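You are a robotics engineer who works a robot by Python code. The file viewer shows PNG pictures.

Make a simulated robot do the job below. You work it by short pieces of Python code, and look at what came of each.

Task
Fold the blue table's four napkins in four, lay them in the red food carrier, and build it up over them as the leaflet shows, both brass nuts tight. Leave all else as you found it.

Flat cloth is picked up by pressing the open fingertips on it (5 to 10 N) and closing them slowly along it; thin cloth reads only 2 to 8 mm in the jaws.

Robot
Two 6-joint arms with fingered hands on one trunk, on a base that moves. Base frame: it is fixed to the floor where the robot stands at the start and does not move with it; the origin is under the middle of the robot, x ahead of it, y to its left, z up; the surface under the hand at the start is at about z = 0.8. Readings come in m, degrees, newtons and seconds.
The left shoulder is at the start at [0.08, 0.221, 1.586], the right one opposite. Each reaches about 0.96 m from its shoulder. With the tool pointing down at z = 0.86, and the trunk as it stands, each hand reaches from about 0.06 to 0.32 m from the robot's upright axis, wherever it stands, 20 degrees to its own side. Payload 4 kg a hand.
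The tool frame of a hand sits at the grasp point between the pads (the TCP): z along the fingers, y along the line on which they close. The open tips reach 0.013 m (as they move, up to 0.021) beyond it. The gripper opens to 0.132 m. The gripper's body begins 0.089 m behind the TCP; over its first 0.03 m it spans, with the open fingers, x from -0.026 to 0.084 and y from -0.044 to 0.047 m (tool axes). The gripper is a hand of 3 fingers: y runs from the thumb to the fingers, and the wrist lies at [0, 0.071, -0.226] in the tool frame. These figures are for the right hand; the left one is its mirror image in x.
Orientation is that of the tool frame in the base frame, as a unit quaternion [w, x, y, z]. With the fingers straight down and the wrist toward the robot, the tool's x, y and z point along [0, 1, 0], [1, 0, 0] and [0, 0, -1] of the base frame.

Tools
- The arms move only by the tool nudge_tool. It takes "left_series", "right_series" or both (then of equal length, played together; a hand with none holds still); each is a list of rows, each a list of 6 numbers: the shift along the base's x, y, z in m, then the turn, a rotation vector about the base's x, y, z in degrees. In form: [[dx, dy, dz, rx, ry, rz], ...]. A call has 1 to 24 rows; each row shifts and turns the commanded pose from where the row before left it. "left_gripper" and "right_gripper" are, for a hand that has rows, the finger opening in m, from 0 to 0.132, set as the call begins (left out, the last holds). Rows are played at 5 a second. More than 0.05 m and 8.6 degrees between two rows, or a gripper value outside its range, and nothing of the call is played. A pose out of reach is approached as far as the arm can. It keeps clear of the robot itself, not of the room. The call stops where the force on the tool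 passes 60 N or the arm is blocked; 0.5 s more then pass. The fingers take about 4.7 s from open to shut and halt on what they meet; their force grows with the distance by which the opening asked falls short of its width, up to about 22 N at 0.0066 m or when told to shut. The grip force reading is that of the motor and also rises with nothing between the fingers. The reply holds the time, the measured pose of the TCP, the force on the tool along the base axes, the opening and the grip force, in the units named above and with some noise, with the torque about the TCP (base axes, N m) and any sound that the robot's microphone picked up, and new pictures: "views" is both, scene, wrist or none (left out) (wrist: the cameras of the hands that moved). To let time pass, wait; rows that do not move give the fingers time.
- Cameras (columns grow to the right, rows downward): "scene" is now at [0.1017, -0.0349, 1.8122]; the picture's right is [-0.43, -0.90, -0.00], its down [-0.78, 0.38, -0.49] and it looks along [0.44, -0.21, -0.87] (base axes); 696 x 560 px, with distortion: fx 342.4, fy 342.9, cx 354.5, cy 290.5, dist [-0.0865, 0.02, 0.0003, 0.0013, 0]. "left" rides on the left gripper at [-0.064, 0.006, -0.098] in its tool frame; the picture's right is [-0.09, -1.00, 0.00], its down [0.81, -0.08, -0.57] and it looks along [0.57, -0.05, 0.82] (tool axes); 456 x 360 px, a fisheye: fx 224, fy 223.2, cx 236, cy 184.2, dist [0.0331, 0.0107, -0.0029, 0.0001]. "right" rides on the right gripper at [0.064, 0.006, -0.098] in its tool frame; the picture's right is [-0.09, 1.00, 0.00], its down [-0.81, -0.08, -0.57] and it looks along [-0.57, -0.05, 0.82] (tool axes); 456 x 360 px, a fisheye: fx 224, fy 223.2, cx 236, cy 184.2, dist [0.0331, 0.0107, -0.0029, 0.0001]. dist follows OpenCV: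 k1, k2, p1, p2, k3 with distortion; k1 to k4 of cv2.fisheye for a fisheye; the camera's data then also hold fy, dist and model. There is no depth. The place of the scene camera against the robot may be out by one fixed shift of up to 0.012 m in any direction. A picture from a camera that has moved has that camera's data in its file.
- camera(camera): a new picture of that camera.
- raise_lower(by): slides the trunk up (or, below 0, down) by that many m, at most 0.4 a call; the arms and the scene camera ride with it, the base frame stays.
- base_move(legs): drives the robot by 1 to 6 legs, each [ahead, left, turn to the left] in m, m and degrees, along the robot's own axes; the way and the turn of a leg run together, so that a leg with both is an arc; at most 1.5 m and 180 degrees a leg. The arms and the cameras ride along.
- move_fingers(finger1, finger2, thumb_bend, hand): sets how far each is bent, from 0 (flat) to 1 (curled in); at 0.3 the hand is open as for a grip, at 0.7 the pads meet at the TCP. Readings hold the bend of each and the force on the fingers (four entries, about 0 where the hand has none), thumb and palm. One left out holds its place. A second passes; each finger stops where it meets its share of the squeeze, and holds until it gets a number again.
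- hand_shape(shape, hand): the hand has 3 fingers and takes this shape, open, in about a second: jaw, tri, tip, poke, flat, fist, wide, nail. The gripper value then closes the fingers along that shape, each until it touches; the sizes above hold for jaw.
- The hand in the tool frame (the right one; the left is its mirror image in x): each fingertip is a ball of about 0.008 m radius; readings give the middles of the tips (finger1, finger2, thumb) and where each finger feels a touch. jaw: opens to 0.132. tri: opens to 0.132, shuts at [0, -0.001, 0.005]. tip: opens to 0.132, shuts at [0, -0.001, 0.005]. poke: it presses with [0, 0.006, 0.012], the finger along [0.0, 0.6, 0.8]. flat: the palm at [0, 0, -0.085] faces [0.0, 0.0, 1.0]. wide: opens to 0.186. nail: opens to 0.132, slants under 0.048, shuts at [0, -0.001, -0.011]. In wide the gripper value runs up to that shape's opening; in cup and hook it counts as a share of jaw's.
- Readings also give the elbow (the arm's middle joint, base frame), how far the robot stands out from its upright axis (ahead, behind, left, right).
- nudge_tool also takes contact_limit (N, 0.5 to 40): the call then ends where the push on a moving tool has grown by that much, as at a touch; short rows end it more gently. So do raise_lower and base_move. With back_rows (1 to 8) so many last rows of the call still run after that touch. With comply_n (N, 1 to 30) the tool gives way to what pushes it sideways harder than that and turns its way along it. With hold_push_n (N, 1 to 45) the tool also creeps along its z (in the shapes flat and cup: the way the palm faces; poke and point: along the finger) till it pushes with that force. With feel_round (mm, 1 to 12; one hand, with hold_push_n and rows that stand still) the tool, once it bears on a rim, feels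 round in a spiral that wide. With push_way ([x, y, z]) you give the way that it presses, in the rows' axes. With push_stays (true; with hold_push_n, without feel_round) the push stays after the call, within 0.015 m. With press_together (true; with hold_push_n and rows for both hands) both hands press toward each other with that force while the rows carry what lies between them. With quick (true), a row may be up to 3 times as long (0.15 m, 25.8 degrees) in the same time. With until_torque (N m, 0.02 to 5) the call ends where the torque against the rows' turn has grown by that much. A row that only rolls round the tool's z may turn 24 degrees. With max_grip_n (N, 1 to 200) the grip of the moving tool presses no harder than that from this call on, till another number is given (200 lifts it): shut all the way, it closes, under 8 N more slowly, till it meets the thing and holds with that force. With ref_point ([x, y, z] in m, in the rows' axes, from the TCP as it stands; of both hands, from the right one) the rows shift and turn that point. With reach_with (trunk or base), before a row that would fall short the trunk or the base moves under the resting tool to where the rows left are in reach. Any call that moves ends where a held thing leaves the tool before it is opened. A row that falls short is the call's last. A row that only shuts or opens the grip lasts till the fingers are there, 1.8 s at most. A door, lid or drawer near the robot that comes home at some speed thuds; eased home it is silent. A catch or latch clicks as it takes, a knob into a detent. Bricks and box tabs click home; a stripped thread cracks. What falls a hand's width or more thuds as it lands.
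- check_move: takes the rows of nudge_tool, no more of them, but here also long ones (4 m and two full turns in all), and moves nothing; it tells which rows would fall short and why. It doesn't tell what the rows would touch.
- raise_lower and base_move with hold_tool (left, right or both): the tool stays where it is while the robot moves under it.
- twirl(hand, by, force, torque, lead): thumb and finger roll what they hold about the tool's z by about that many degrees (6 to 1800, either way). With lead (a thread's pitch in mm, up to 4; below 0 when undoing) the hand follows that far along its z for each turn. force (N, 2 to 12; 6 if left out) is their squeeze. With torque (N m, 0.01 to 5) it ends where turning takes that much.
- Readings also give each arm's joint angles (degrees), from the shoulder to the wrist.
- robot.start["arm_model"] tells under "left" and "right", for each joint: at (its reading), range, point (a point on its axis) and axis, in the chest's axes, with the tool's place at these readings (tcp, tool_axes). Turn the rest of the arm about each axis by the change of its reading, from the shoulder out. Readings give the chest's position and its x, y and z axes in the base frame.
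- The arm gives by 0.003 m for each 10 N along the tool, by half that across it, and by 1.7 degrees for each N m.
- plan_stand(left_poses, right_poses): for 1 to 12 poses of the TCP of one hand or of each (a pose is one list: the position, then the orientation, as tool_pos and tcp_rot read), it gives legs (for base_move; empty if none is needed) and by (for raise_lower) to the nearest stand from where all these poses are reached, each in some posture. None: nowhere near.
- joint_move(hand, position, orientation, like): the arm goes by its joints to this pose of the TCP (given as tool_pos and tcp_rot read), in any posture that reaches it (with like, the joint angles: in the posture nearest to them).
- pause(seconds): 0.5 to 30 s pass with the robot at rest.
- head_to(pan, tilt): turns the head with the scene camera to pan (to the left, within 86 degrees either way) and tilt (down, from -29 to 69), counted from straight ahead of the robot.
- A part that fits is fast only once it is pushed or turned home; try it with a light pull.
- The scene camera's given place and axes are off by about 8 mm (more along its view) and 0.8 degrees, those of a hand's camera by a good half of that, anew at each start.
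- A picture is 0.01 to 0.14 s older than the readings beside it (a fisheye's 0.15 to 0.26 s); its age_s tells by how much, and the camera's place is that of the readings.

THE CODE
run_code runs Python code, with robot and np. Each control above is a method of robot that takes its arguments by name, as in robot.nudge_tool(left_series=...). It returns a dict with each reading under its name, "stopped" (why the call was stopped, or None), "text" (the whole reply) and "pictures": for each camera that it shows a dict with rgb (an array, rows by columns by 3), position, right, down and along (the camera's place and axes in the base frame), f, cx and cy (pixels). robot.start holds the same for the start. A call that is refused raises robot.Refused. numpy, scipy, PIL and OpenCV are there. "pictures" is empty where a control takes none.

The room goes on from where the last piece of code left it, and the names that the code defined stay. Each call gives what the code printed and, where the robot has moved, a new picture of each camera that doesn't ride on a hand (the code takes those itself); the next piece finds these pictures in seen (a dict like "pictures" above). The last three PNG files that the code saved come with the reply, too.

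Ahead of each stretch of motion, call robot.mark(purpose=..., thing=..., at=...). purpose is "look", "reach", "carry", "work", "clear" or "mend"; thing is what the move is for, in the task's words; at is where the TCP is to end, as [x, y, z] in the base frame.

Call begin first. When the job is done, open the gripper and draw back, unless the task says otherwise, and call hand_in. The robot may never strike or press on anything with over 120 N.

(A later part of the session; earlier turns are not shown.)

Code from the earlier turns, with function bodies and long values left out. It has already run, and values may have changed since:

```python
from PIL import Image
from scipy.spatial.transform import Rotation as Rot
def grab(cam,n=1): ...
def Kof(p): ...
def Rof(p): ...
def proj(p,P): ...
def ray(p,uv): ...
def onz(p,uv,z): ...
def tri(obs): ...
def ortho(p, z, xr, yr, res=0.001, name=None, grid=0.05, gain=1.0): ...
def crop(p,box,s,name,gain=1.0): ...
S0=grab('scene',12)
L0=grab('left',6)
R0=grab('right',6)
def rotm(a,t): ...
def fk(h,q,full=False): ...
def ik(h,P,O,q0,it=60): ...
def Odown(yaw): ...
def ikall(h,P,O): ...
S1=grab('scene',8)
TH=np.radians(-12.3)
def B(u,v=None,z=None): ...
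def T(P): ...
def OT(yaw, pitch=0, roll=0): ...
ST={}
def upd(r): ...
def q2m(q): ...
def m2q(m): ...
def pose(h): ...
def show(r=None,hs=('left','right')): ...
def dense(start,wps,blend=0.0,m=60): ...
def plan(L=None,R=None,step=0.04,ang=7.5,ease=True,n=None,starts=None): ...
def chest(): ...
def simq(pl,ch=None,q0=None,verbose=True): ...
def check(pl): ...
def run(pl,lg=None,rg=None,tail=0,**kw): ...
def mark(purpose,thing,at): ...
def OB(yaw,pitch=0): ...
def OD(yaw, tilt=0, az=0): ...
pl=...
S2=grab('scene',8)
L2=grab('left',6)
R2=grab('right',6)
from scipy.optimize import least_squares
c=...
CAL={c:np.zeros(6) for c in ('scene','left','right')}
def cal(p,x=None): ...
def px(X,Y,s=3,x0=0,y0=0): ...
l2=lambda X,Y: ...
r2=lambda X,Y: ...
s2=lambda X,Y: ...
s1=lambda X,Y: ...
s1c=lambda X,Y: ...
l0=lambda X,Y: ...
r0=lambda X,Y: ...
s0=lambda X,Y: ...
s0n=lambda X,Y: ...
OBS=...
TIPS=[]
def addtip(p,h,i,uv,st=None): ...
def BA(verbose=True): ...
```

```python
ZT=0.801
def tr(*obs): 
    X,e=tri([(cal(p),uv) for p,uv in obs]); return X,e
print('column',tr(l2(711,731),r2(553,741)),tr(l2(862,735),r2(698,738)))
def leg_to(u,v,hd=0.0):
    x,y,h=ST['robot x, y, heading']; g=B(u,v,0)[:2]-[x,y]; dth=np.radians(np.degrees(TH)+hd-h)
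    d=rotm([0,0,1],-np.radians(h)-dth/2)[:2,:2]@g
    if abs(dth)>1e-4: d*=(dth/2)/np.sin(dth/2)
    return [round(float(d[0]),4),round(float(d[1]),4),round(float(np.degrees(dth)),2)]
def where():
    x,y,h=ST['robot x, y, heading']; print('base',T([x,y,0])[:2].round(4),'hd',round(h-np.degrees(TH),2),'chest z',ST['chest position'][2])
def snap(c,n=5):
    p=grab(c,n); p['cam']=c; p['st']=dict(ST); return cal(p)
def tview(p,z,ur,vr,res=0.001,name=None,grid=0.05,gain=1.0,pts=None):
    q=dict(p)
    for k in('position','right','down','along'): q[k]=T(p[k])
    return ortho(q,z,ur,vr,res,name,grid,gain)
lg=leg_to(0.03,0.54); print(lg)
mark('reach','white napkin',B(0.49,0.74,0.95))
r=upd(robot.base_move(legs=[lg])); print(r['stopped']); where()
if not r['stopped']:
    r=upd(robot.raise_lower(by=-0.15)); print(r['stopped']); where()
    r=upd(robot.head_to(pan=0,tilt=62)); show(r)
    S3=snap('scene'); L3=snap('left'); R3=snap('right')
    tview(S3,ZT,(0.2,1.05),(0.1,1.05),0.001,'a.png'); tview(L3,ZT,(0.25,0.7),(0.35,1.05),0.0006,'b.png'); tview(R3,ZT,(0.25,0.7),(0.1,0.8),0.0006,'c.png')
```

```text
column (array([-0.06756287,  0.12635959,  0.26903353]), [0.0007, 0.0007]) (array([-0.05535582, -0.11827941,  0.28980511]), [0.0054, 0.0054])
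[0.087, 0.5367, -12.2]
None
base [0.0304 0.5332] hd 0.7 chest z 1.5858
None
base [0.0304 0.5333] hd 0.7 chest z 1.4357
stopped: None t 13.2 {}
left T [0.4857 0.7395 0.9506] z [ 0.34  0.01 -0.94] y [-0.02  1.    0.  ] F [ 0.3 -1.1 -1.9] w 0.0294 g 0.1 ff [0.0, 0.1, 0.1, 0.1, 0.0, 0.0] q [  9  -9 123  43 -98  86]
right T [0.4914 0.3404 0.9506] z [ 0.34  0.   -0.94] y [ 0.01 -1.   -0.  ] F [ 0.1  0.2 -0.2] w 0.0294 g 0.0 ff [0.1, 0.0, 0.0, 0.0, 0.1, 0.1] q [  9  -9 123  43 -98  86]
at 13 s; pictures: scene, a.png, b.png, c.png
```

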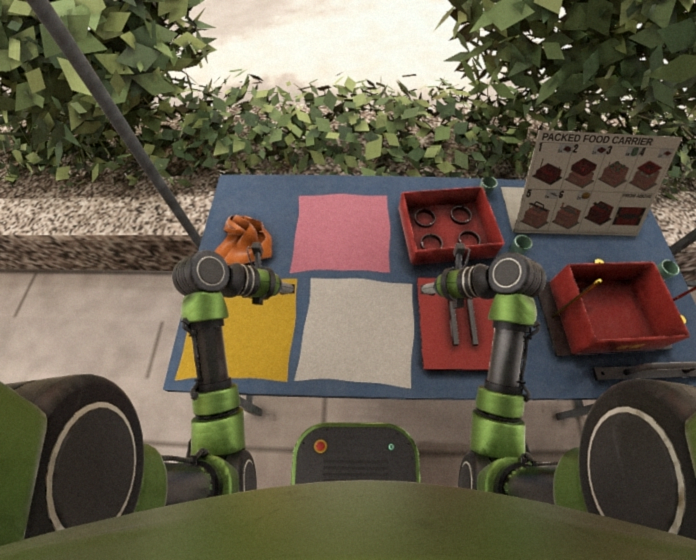

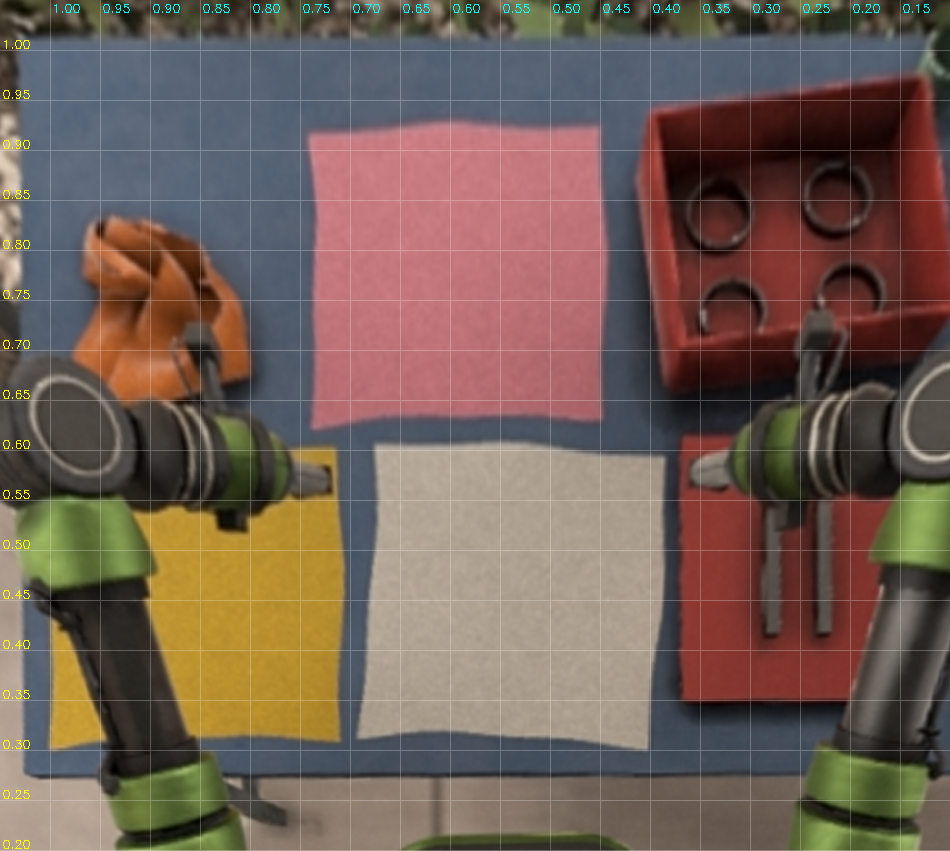

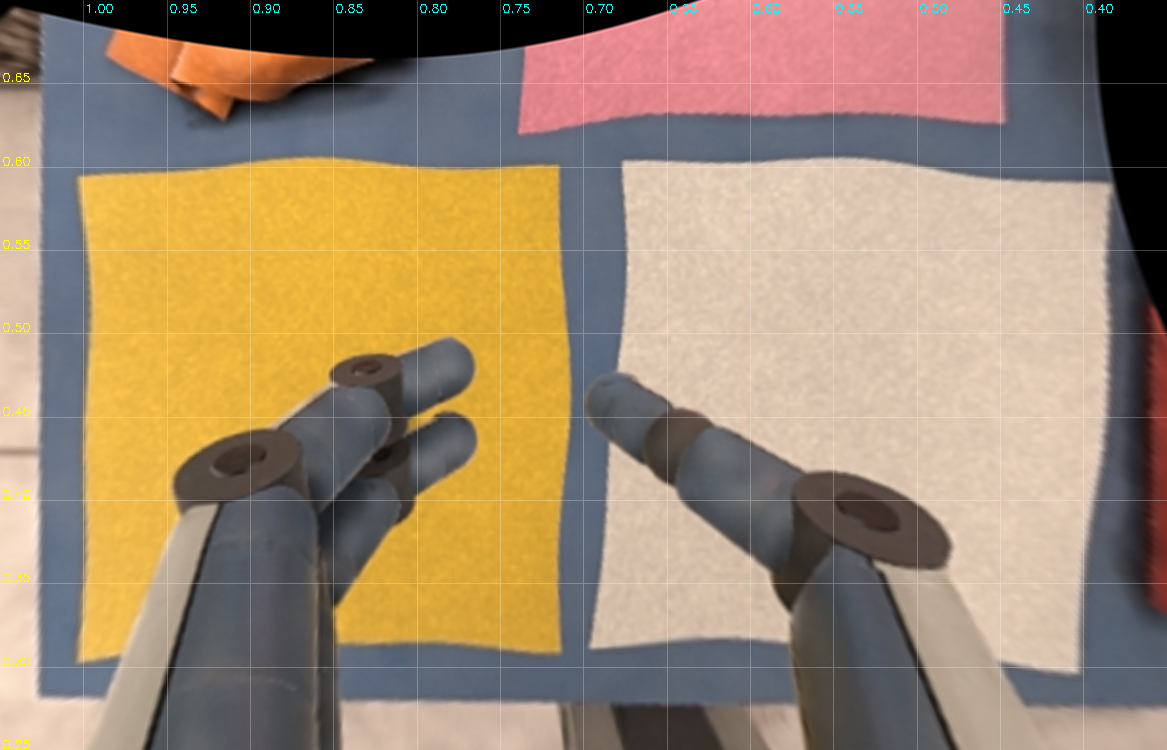

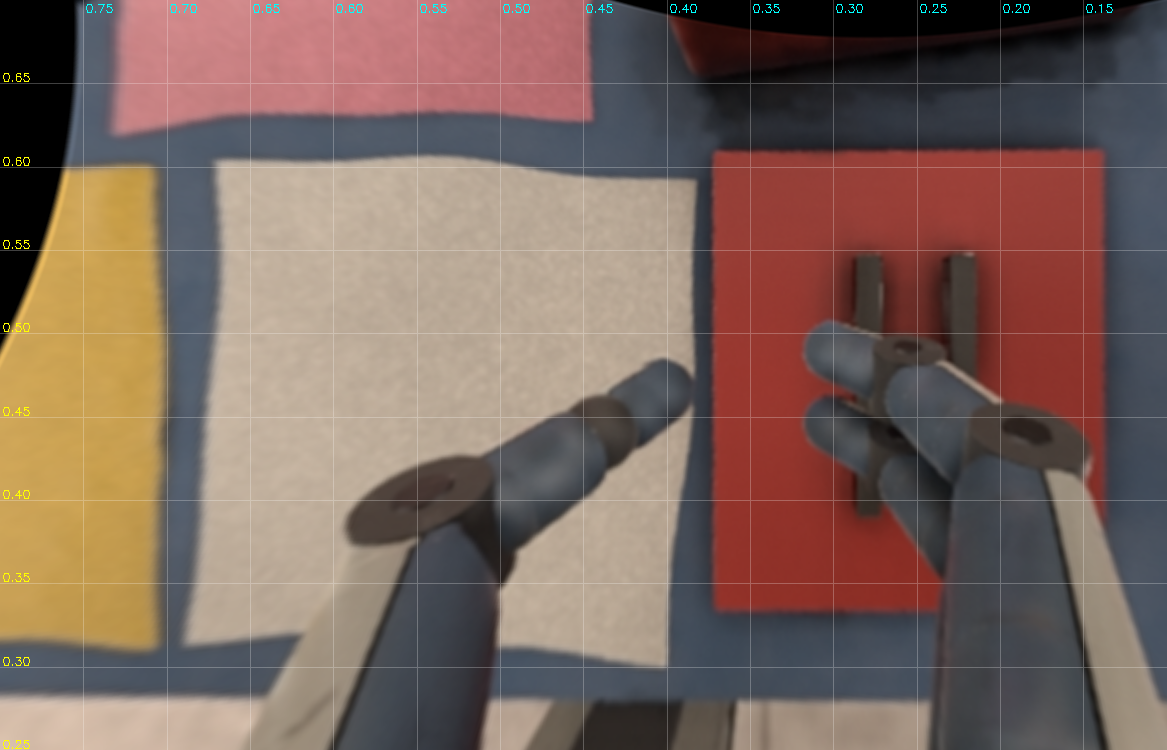

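```python
def U(a): a=np.asarray(a,float); return a/np.linalg.norm(a)
def P3(a,z): return B(a[0],a[1],z)
FL,FR,NL,NR=[np.array(x) for x in ((0.604,0.674),(0.592,0.384),(0.312,0.692),(0.300,0.400))]
ev=U(FL-FR); eu=np.array([ev[1],-ev[0]]); ya=np.degrees(np.arctan2(eu[1],eu[0])); print(ya)
gl=FL-0.018*eu-0.034*ev; gr=FR-0.018*eu+0.034*ev
pl=plan(L=[(P3(gl+[-0.01,0.01],0.87),OT(90+ya)),(P3(gl,ZT+0.022),None)],R=[(P3(gr+[-0.01,-0.01],0.87),OT(-90+ya)),(P3(gr,ZT+0.022),None)],step=0.03)
simq(pl); c=check(pl)
assert 'fall short' not in c['text']
mark('reach','white napkin',P3(gl,ZT+0.013))
r=run(pl,lg=0.036,rg=0.036); show(r)
def still(n,hs=('left','right'),lg=None,rg=None,**kw):
    a={h+'_series':[[0]*6]*n for h in hs}
    if lg is not None: a['left_gripper']=lg
    if rg is not None: a['right_gripper']=rg
    return upd(robot.nudge_tool(**a,**kw))
r=still(6,hold_push_n=7); show(r)
def hands(name='a.png',s=2,n=3):
    global LL,RR
    LL=snap('left',n); RR=snap('right',n)
    Image.fromarray(np.hstack([LL['rgb'],RR['rgb']])).resize((int(912*s),int(360*s)),Image.BICUBIC).save(name)
hands()
```

```text
-2.36950806425529
left n 8 maxerr 0.0000 at 5 min [ -6  -9  74  40 -98  86] max [  9  16 123  43 -88  96] end [ -6  16  74  40 -88  92]
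right n 8 maxerr 0.0000 at 0 min [ -3  -9  79  40 -98  86] max [  9  13 123  43 -87 100] end [ -3  13  79  40 -87  96]
every row is in reach
left fingertips at the last pose, as now bent (base frame): [[0.725, 0.521, 0.818], [0.702, 0.527, 0.818], [0.701, 0.478, 0.819]]
right fingertips at the last pose, as now bent (base frame): [[0.657, 0.261, 0.818], [0.634, 0.267, 0.818], [0.657, 0.31, 0.819]]
stopped: None t 16.0 {"left joints allow a turn about the tool's z of": [50.0, -70.0], "right joints allow a turn about the tool's z of": [70.0, -50.0]}
left T [0.5846 0.6412 0.8228] z [ 0.  0. -1.] y [0.04 1.   0.  ] F [-0.7 -0.5  0.5] w 0.0354 g 0.1 ff [0.0, 0.0, 0.1, 0.1, 0.0, 0.0] q [ -6  16  74  40 -88  92]
right T [0.5749 0.4182 0.8228] z [-0. -0. -1.] y [-0.04 -1.    0.  ] F [ 0.6  0.5 -0.1] w 0.0351 g 0.1 ff [0.1, 0.0, 0.1, 0.1, 0.0, 0.0] q [ -4  12  79  40 -87  96]
stopped: None t 17.7 {'left_mean force': [-0.56, 0.03, 3.59], 'right_mean force': [-0.46, -0.03, 3.66], "left joints allow a turn about the tool's z of": [60.0, -70.0], "right joints allow a turn about the tool's z of": [70.0, -60.0]}
left T [0.5845 0.6406 0.8153] z [ 0. -0. -1.] y [ 0.04  1.   -0.  ] F [-0.9 -0.1  7.2] w 0.0367 g 0.1 ff [0.0, 0.1, 0.1, 0.1, 0.0, 0.0] q [ -6  16  72  40 -87  91]
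right T [0.5756 0.4191 0.8148] z [ 0.  0. -1.] y [-0.04 -1.   -0.  ] F [-0.8 -0.7  7.2] w 0.0365 g 0.0 ff [0.0, 0.0, 0.0, 0.0, 0.0, 0.0] q [ -4  13  77  40 -86  95]
at 18 s; pictures: scene, a.png
```

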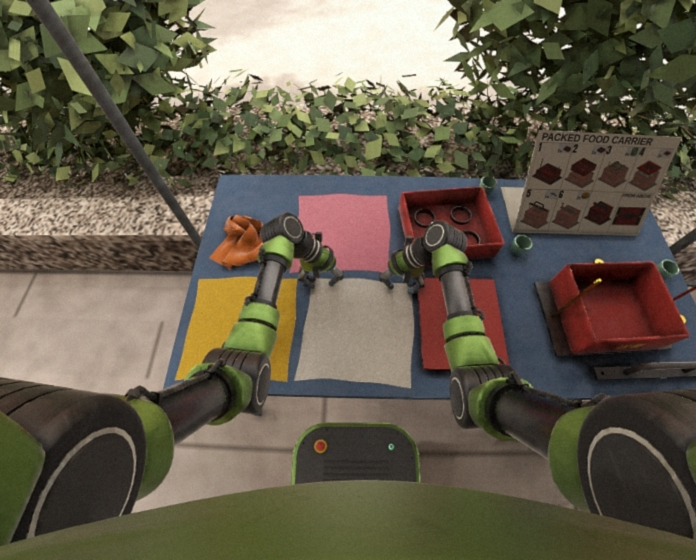

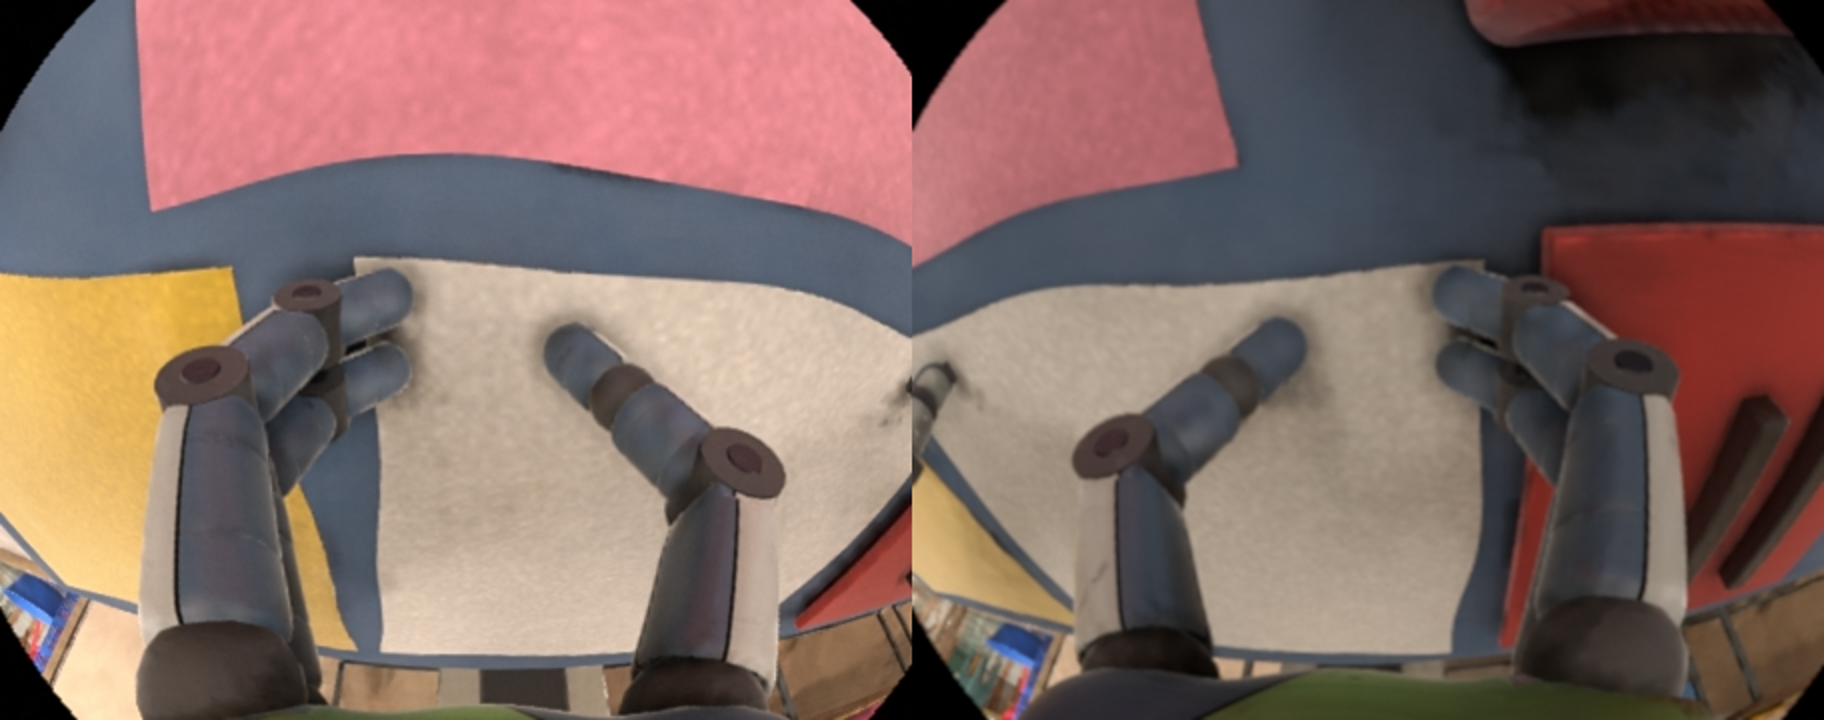

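```python
mark('work','white napkin',P3(gl-0.016*ev,ZT+0.014))
d=B(ev[0],ev[1],0)*0.016/7
r=upd(robot.nudge_tool(left_series=[list(-d)+[0,0,0]]*7+[[0]*6]*3,right_series=[list(d)+[0,0,0]]*7+[[0]*6]*3,left_gripper=0,right_gripper=0,hold_push_n=7)); show(r); hands()
```

```text
stopped: None t 20.4 {'left_mean force': [-0.94, -2.01, 8.48], 'right_mean force': [-0.3, 1.16, 7.47], "left joints allow a turn about the tool's z of": [70.0, -70.0], "right joints allow a turn about the tool's z of": [60.0, -60.0]}
left T [0.5848 0.6237 0.8162] z [ 0.   -0.01 -1.  ] y [ 0.04  1.   -0.01] F [ 0.3 -3.4 13.6] w 0.0 g 22.1 ff [0.0, 0.0, 0.0, 0.0, 0.0, 0.1] q [ -8  16  72  40 -86  93]
right T [0.5769 0.4353 0.8151] z [ 0.  0. -1.] y [-0.04 -1.   -0.  ] F [-0.1  2.2  6.3] w 0.0 g 22.3 ff [0.0, 0.1, 0.0, 0.0, 0.0, 0.0] q [ -6  13  77  40 -84  96]
at 21 s; pictures: scene, a.png
```

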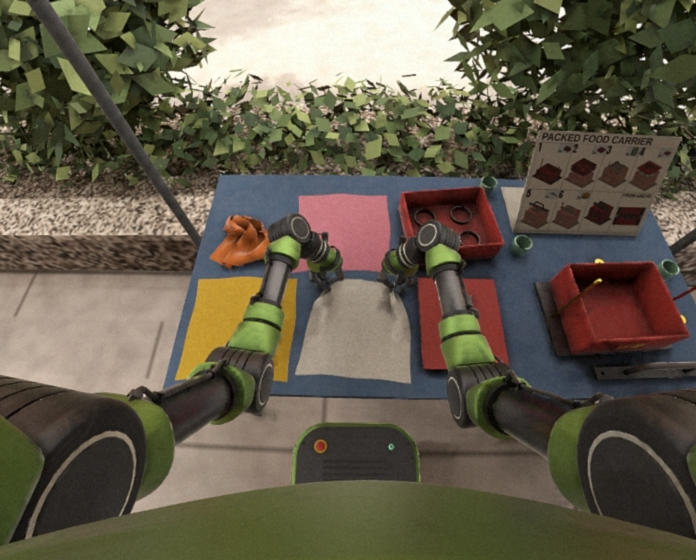

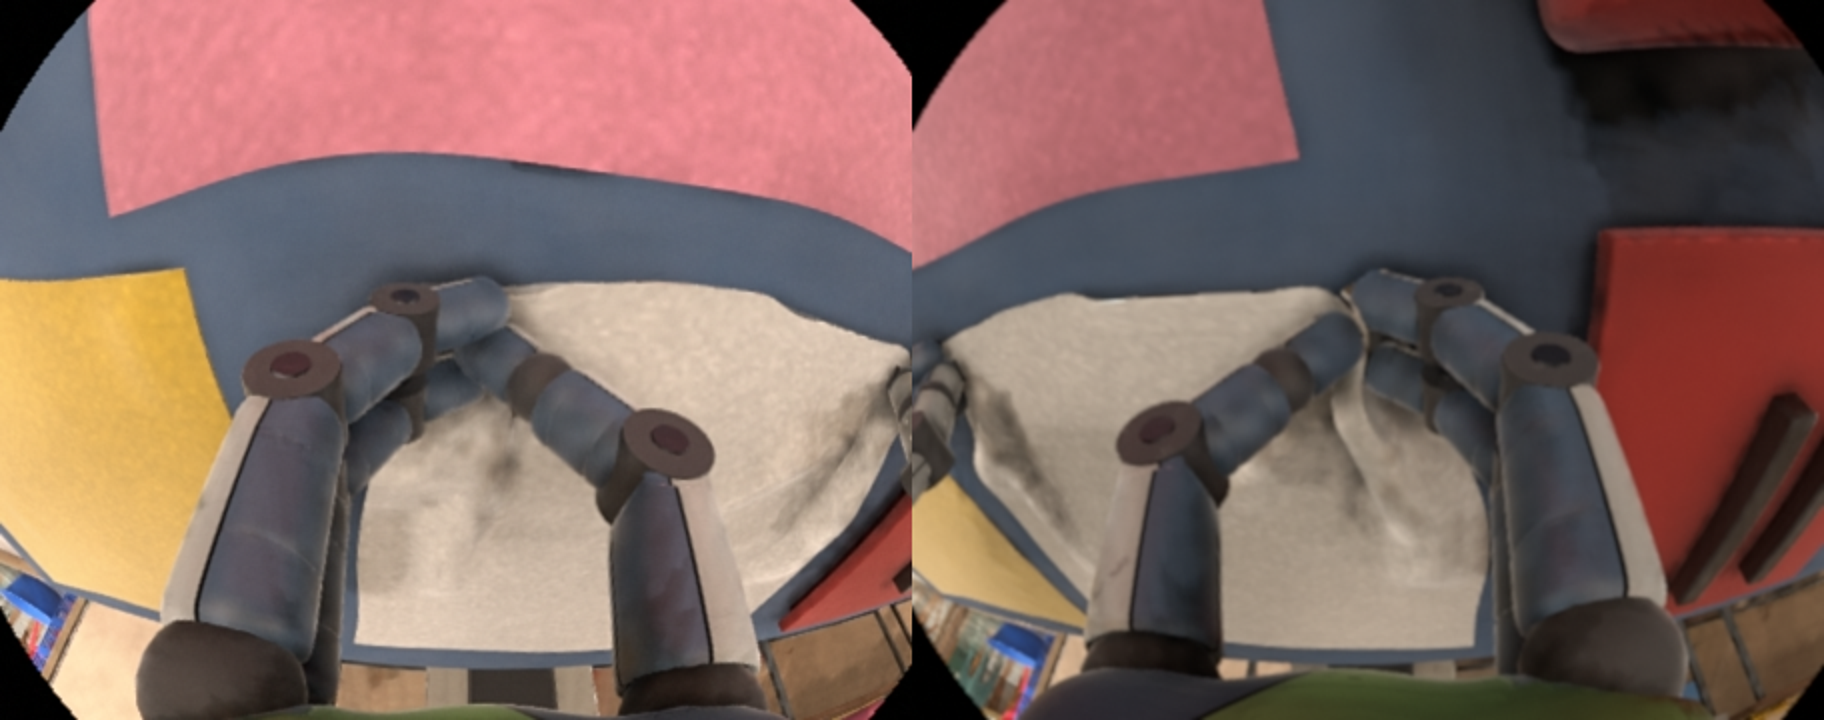

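```python
print(ST['left_fingertips'],ST['right_fingertips'],ST['left_bend'],ST['right_bend'])
S4=snap('scene'); tview(S4,ZT,(0.25,0.68),(0.33,0.75),0.0005,'a.png')
crop(LL,(150,110,330,250),6,'b.png'); crop(RR,(140,110,320,250),6,'c.png')
```

```text
[[-0.0124, 0.0022, 0.0058], [0.0122, 0.0052, 0.0049], [0.0003, -0.0056, 0.005]] [[0.012, 0.0037, 0.0052], [-0.0124, 0.0042, 0.0047], [0.0003, -0.0101, 0.0034]] [0.72, 0.71, 0.7] [0.71, 0.71, 0.69]
at 21 s; pictures: a.png, b.png, c.png
```

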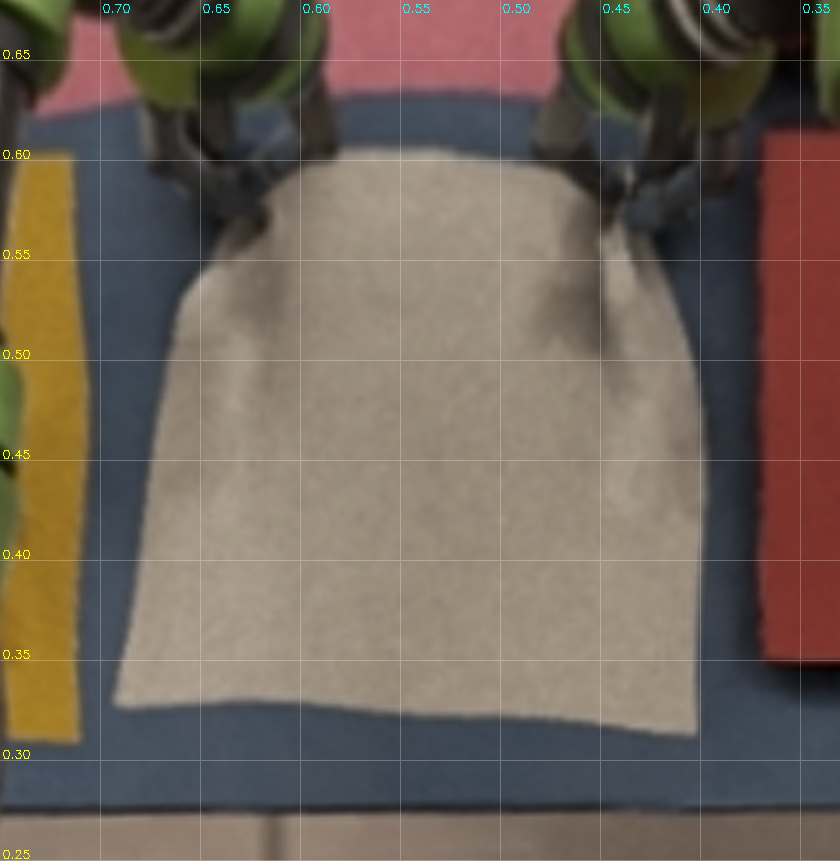

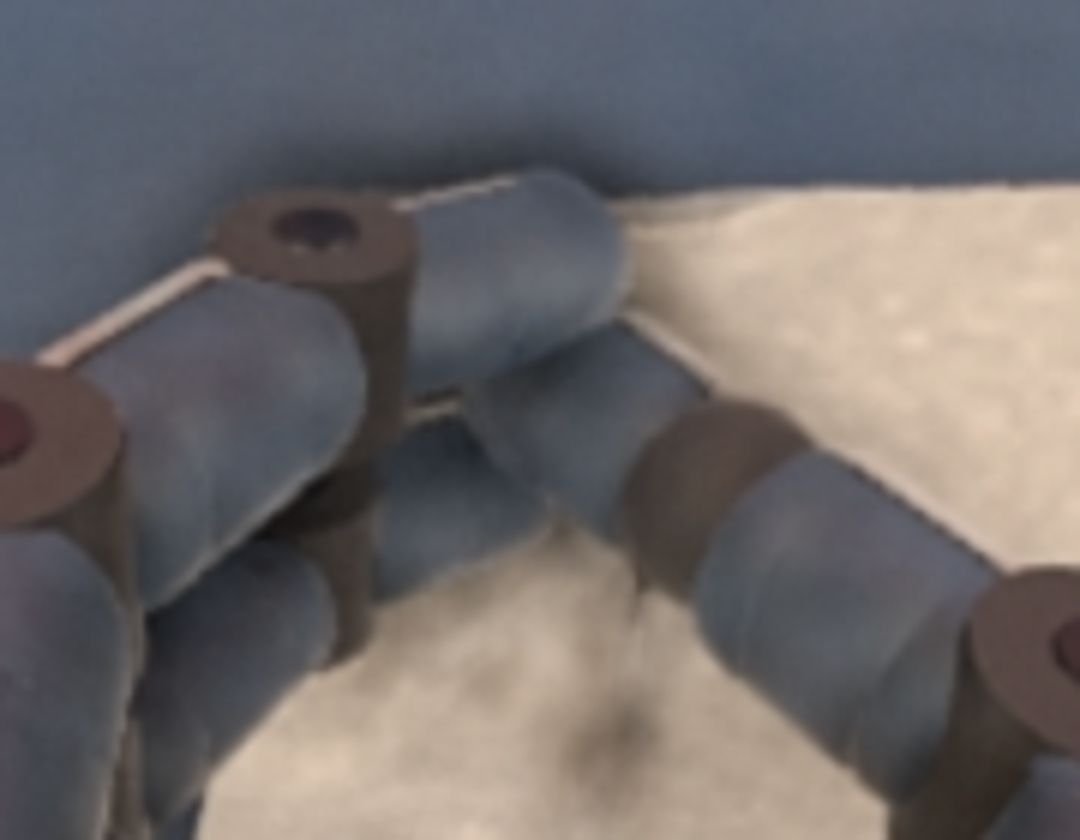

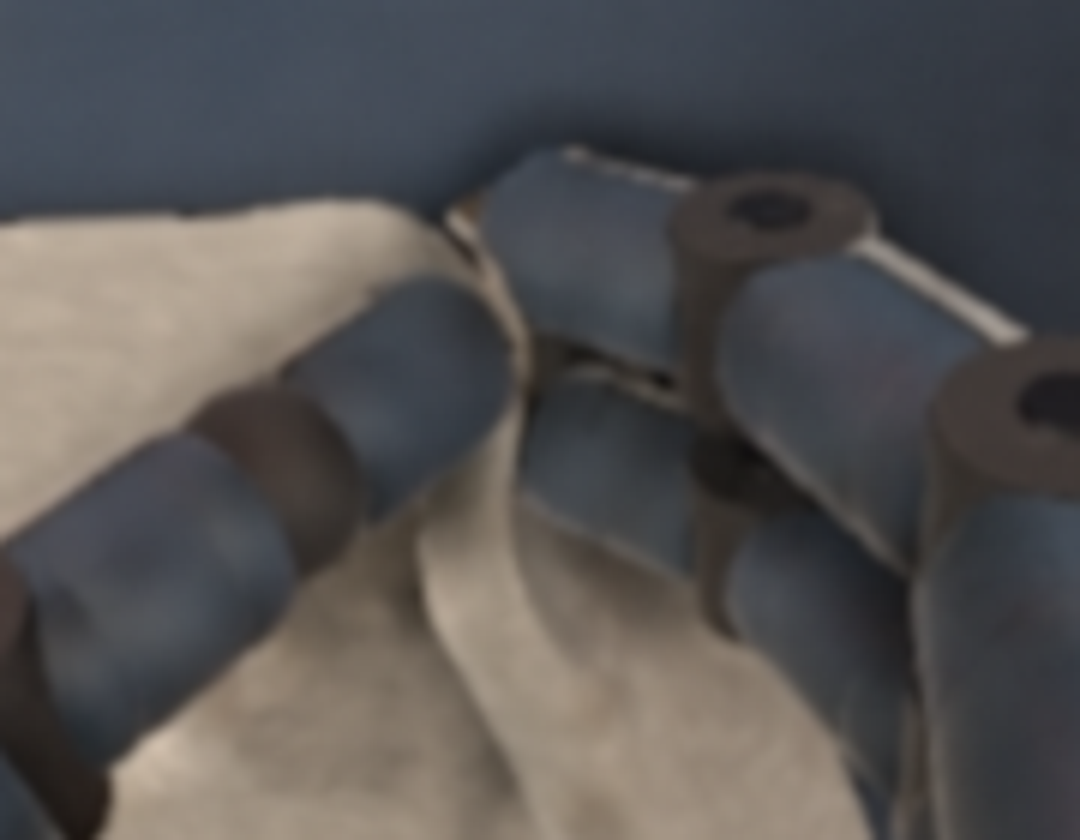

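```python
d=B(-0.004,0,0.01)
r=upd(robot.nudge_tool(left_series=[list(d)+[0,0,0]]*3,right_series=[list(d)+[0,0,0]]*3)); show(r); hands()
print(ST['left_fingertips'],ST['right_fingertips'])
S4=snap('scene'); crop(S4,(280,230,440,400),6,'b.png')
```

```text
stopped: None t 22.7 {"left joints allow a turn about the tool's z of": [40.0, -70.0], "right joints allow a turn about the tool's z of": [60.0, -50.0]}
left T [0.5713 0.6247 0.8418] z [ 0.  0. -1.] y [0.04 1.   0.  ] F [ 0.5  0.1 -0.2] w 0.0 g 3.4 ff [0.0, 0.0, 0.0, 0.1, 0.0, 0.0] q [ -8  14  80  40 -90  96]
right T [0.5635 0.4346 0.8418] z [-0. -0. -1.] y [-0.04 -1.    0.  ] F [-0.1  0.7 -0.3] w 0.0 g 22.5 ff [0.0, 0.0, 0.0, 0.0, 0.0, 0.0] q [ -6  11  85  40 -88 100]
[[-0.0126, 0.0024, 0.005], [0.0119, 0.0051, 0.0045], [0.0008, -0.0038, 0.0037]] [[0.0119, 0.0033, 0.0043], [-0.0118, 0.0031, 0.0042], [-0.0002, -0.0073, 0.003]]
at 23 s; pictures: scene, a.png, b.png
```

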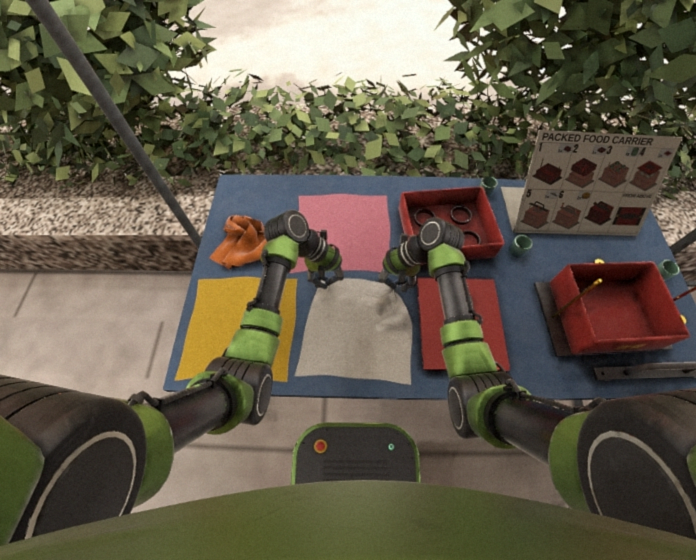

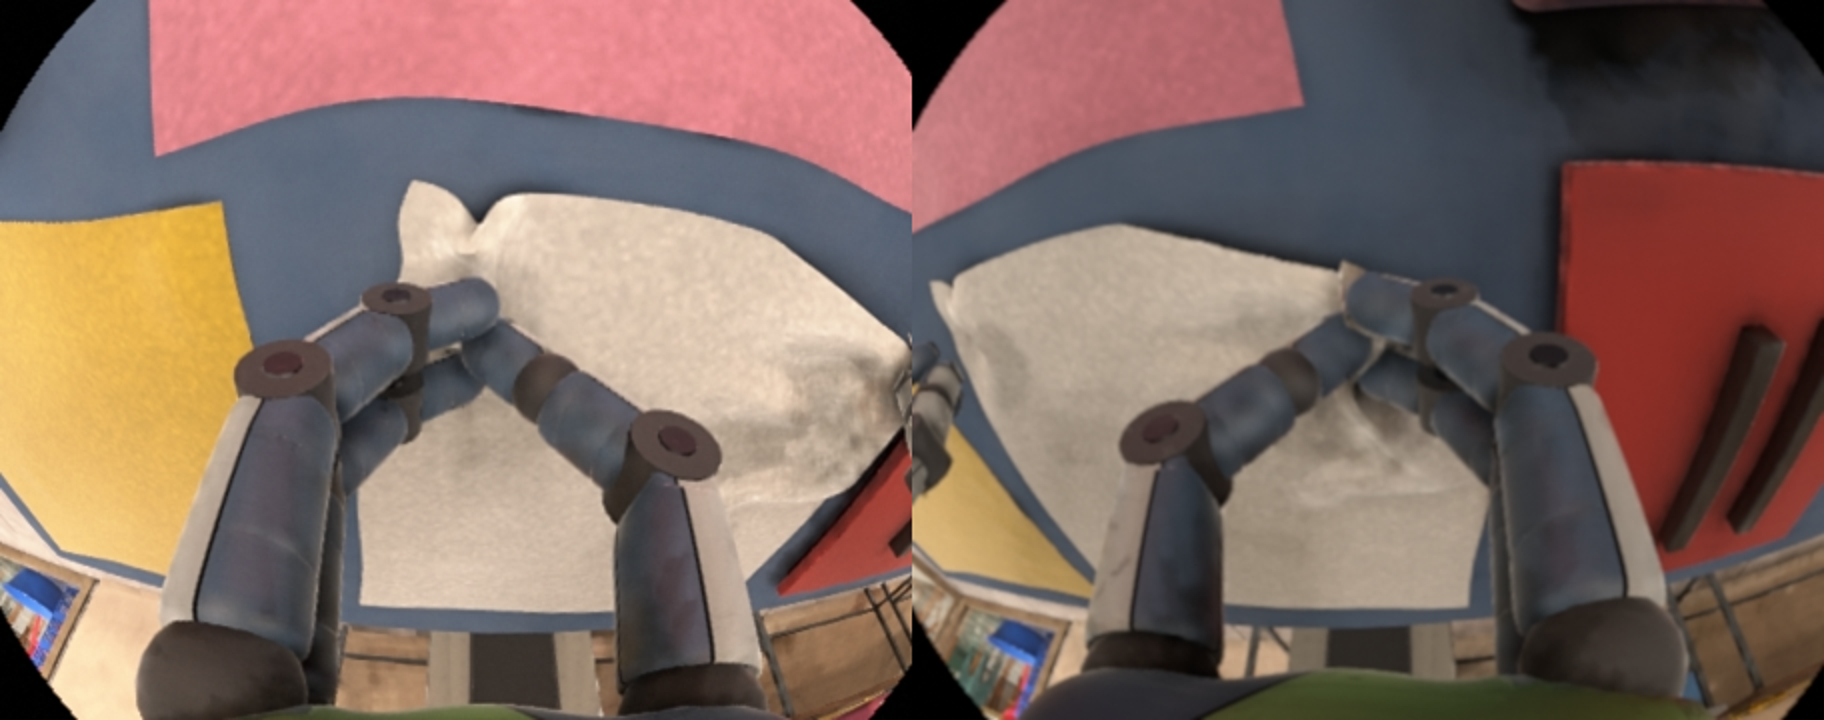

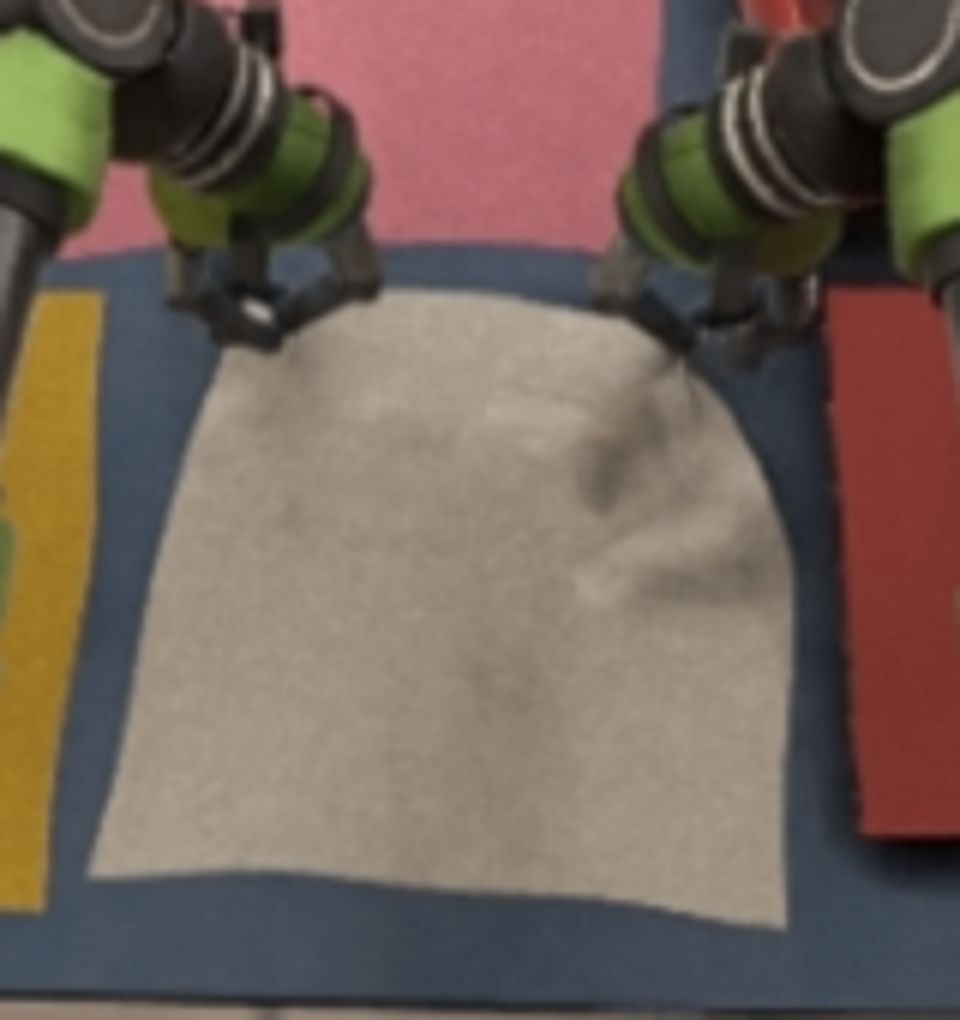

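```python
tview(LL,ZT+0.002,(0.5,0.65),(0.53,0.72),0.0002,'a.png',grid=0.01)
print(T(tr((LL,px(481,216,2)),(RR,px(950-912,291,2)))[0]),T(tr((LL,px(414,181,2)),(RR,px(932-912,281,2)))[0]))
```

```text
[0.59903858 0.62644675 0.8039772 ] [0.60663303 0.64794886 0.79640038]
at 23 s; pictures: a.png
```

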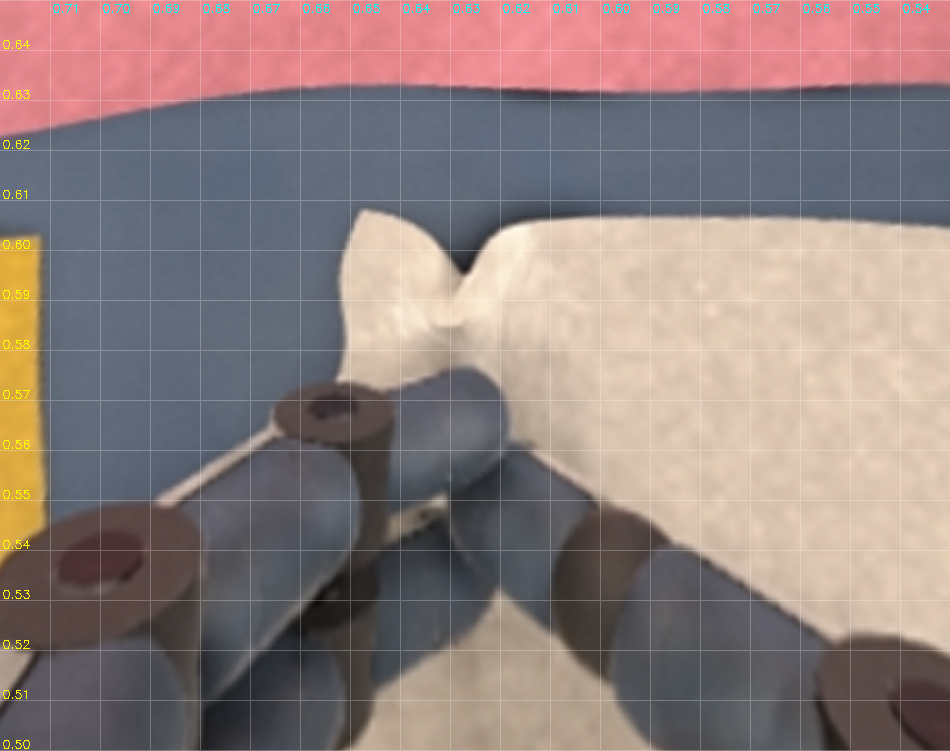

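```python
g=np.array([0.588,0.617])
mark('mend','white napkin',P3(g,ZT+0.014))
still(5,('left',),lg=0.044)
pl=plan(L=[(P3(g,ZT+0.03),None),(P3(g,ZT+0.021),None)],step=0.012)
r=run(pl); r=still(6,('left',),hold_push_n=8); show(r,('left',)); hands('b.png')
d=B(ev[0],ev[1],0)*0.016/10
r=upd(robot.nudge_tool(left_series=[list(-d)+[0,0,0]]*10+[[0]*6]*3,left_gripper=0,hold_push_n=8,max_grip_n=7)); show(r,('left',)); hands(); print(ST['left_fingertips'])
```

```text
stopped: None t 27.5 {'left_mean force': [-0.62, 0.12, 4.63], 'right_mean force': [-0.29, 0.7, -0.41], "left joints allow a turn about the tool's z of": [70.0, -70.0]}
left T [0.5886 0.6168 0.8151] z [ 0.    0.01 -1.  ] y [0.04 1.   0.01] F [-1.4 -0.1  7.8] w 0.0443 g 0.1 ff [0.1, 0.0, 0.0, 0.0, 0.1, 0.0] q [ -9  17  71  40 -85  93]
stopped: None t 30.6 {'left_mean force': [-0.75, -0.48, 8.25], 'left_touch': [None, None, [-0.0005, -0.0104, 0.0146]], 'right_mean force': [-0.05, 1.45, -0.64], "left joints allow a turn about the tool's z of": [80.0, -70.0]}
left T [0.5884 0.601  0.8158] z [ 0. -0. -1.] y [ 0.04  1.   -0.  ] F [-0.2 -1.4  6.3] w 0.0 g 7.1 ff [0.0, 0.1, 0.0, 0.0, 2.8, 0.1] q [-10  18  71  40 -84  94]
[[-0.0121, 0.003, 0.0056], [0.0114, 0.005, 0.0046], [0.0006, -0.0093, 0.0054]]
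at 31 s; pictures: scene, b.png, a.png
```

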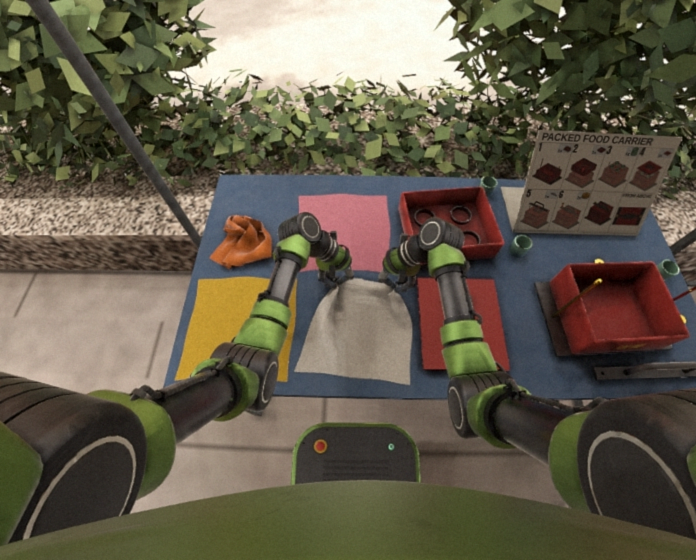

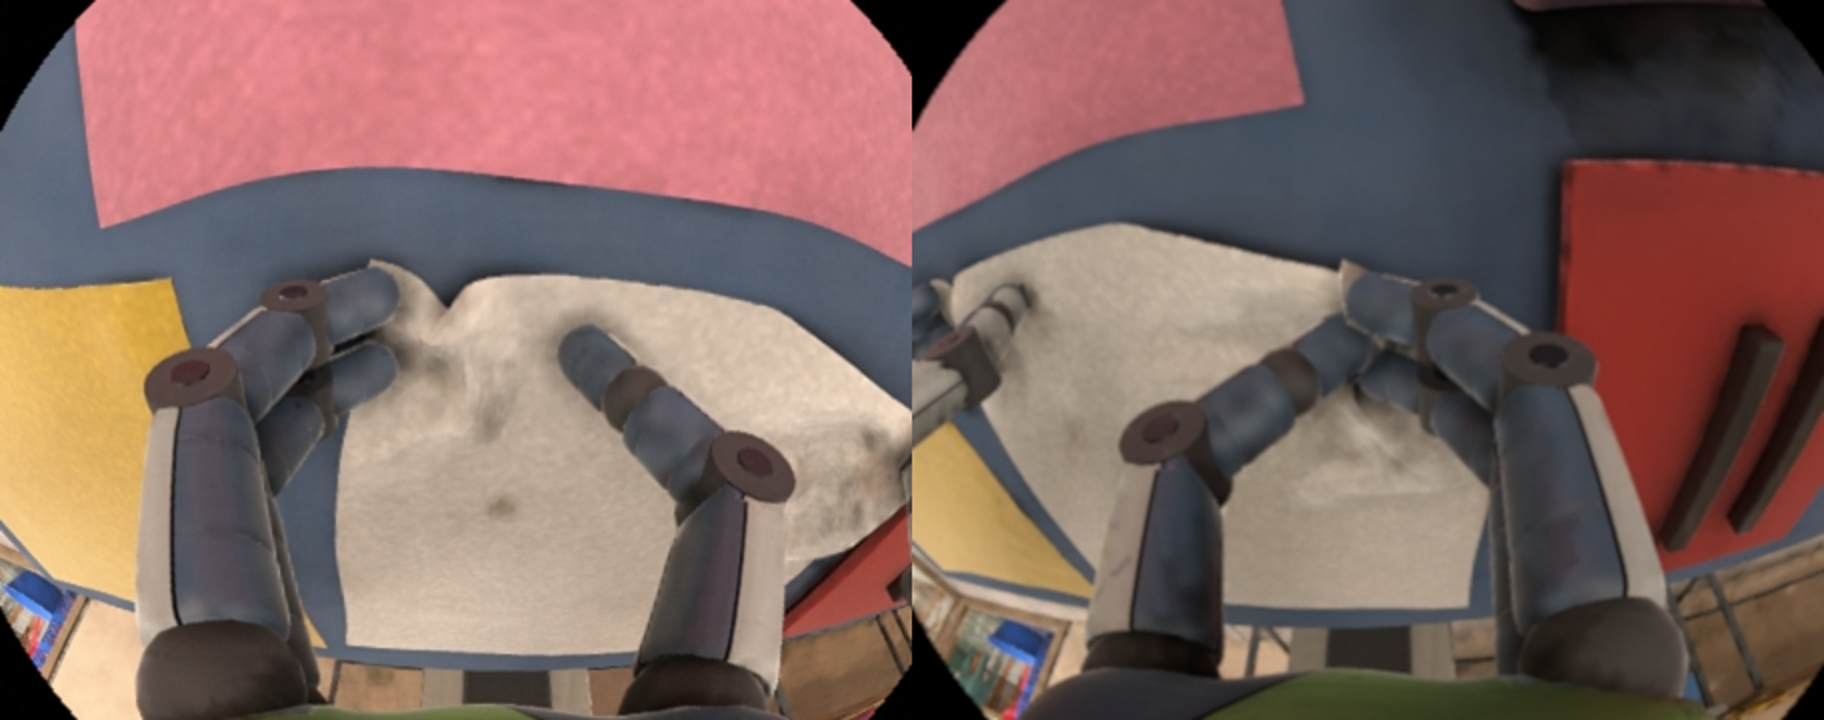

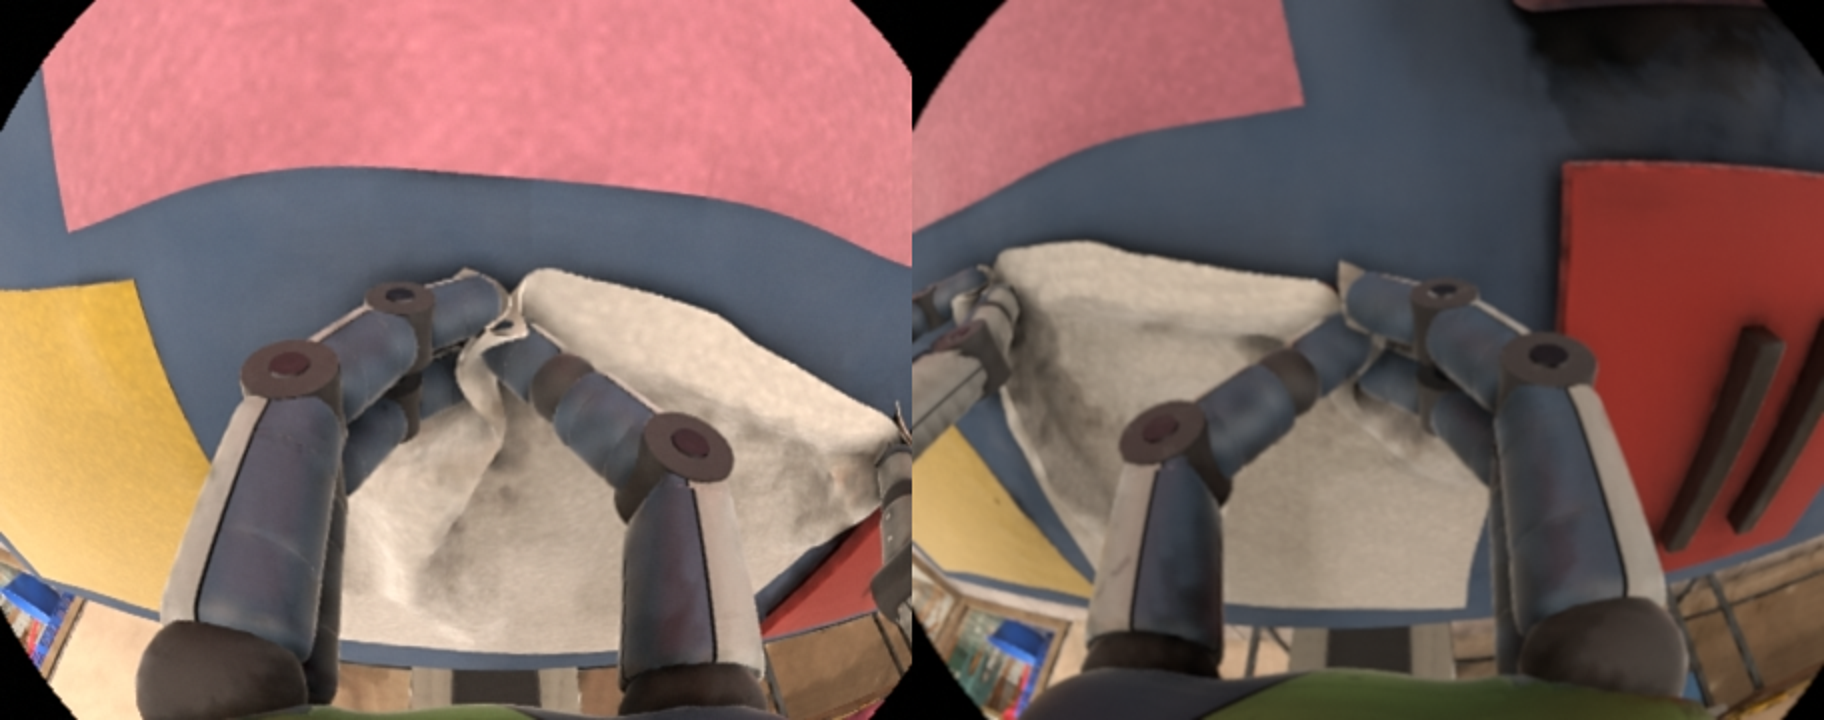

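```python
def tp(h): return T(pose(h)[0])
mark('work','white napkin',B(0.35,0.61,0.83))
a=tp('left'); b=tp('right')
pl=plan(L=[(B(0.575,0.602,0.845),OT(90+ya,5)),(B(0.53,0.604,0.885),OT(90+ya,16)),(B(0.47,0.607,0.903),OT(90+ya,28)),(B(0.42,0.609,0.893),OT(90+ya,38))],
        R=[(B(0.560,0.435,0.848),OT(-90+ya,5)),(B(0.52,0.437,0.885),OT(-90+ya,16)),(B(0.46,0.439,0.903),OT(-90+ya,28)),(B(0.41,0.441,0.893),OT(-90+ya,38))],step=0.02,ang=5)
simq(pl); c=check(pl); assert 'fall short' not in c['text']
r=run(pl,max_grip_n=200); show(r); hands()
S4=snap('scene'); crop(S4,(270,250,450,410),6,'b.png')
```

```text
left n 12 maxerr 0.0000 at 0 min [-24 -29  70  32 -85  86] max [-11  18 123  40 -51  96] end [-24 -29 123  32 -51  86]
right n 12 maxerr 0.0001 at 1 min [-19 -34  84  36 -88  84] max [ -6  11 124  40 -48 100] end [-19 -34 124  36 -48  84]
every row is in reach
left fingertips at the last pose, as now bent (base frame): [[0.553, 0.506, 0.893], [0.534, 0.513, 0.879], [0.54, 0.497, 0.886]]
right fingertips at the last pose, as now bent (base frame): [[0.505, 0.338, 0.897], [0.487, 0.343, 0.882], [0.498, 0.351, 0.891]]
stopped: None t 33.6 {"left joints allow a turn about the tool's z of": [300.0, -30.0], "right joints allow a turn about the tool's z of": [30.0, -300.0]}
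left T [0.4183 0.6097 0.8902] z [ 0.61  0.   -0.79] y [0.04 1.   0.03] F [ 1.9 -2.1 -3.2] w 0.0 g 21.8 ff [0.0, 0.0, 0.0, 0.0, 0.0, 0.1] q [-24 -30 122  32 -51  86]
right T [0.4096 0.441  0.8941] z [ 0.62 -0.   -0.79] y [-0.04 -1.   -0.03] F [ 0.4  0.5 -0.7] w 0.0 g 21.9 ff [0.0, 0.0, 0.1, 0.0, 0.1, 0.0] q [-20 -34 125  36 -47  84]
at 34 s; pictures: scene, a.png, b.png
```

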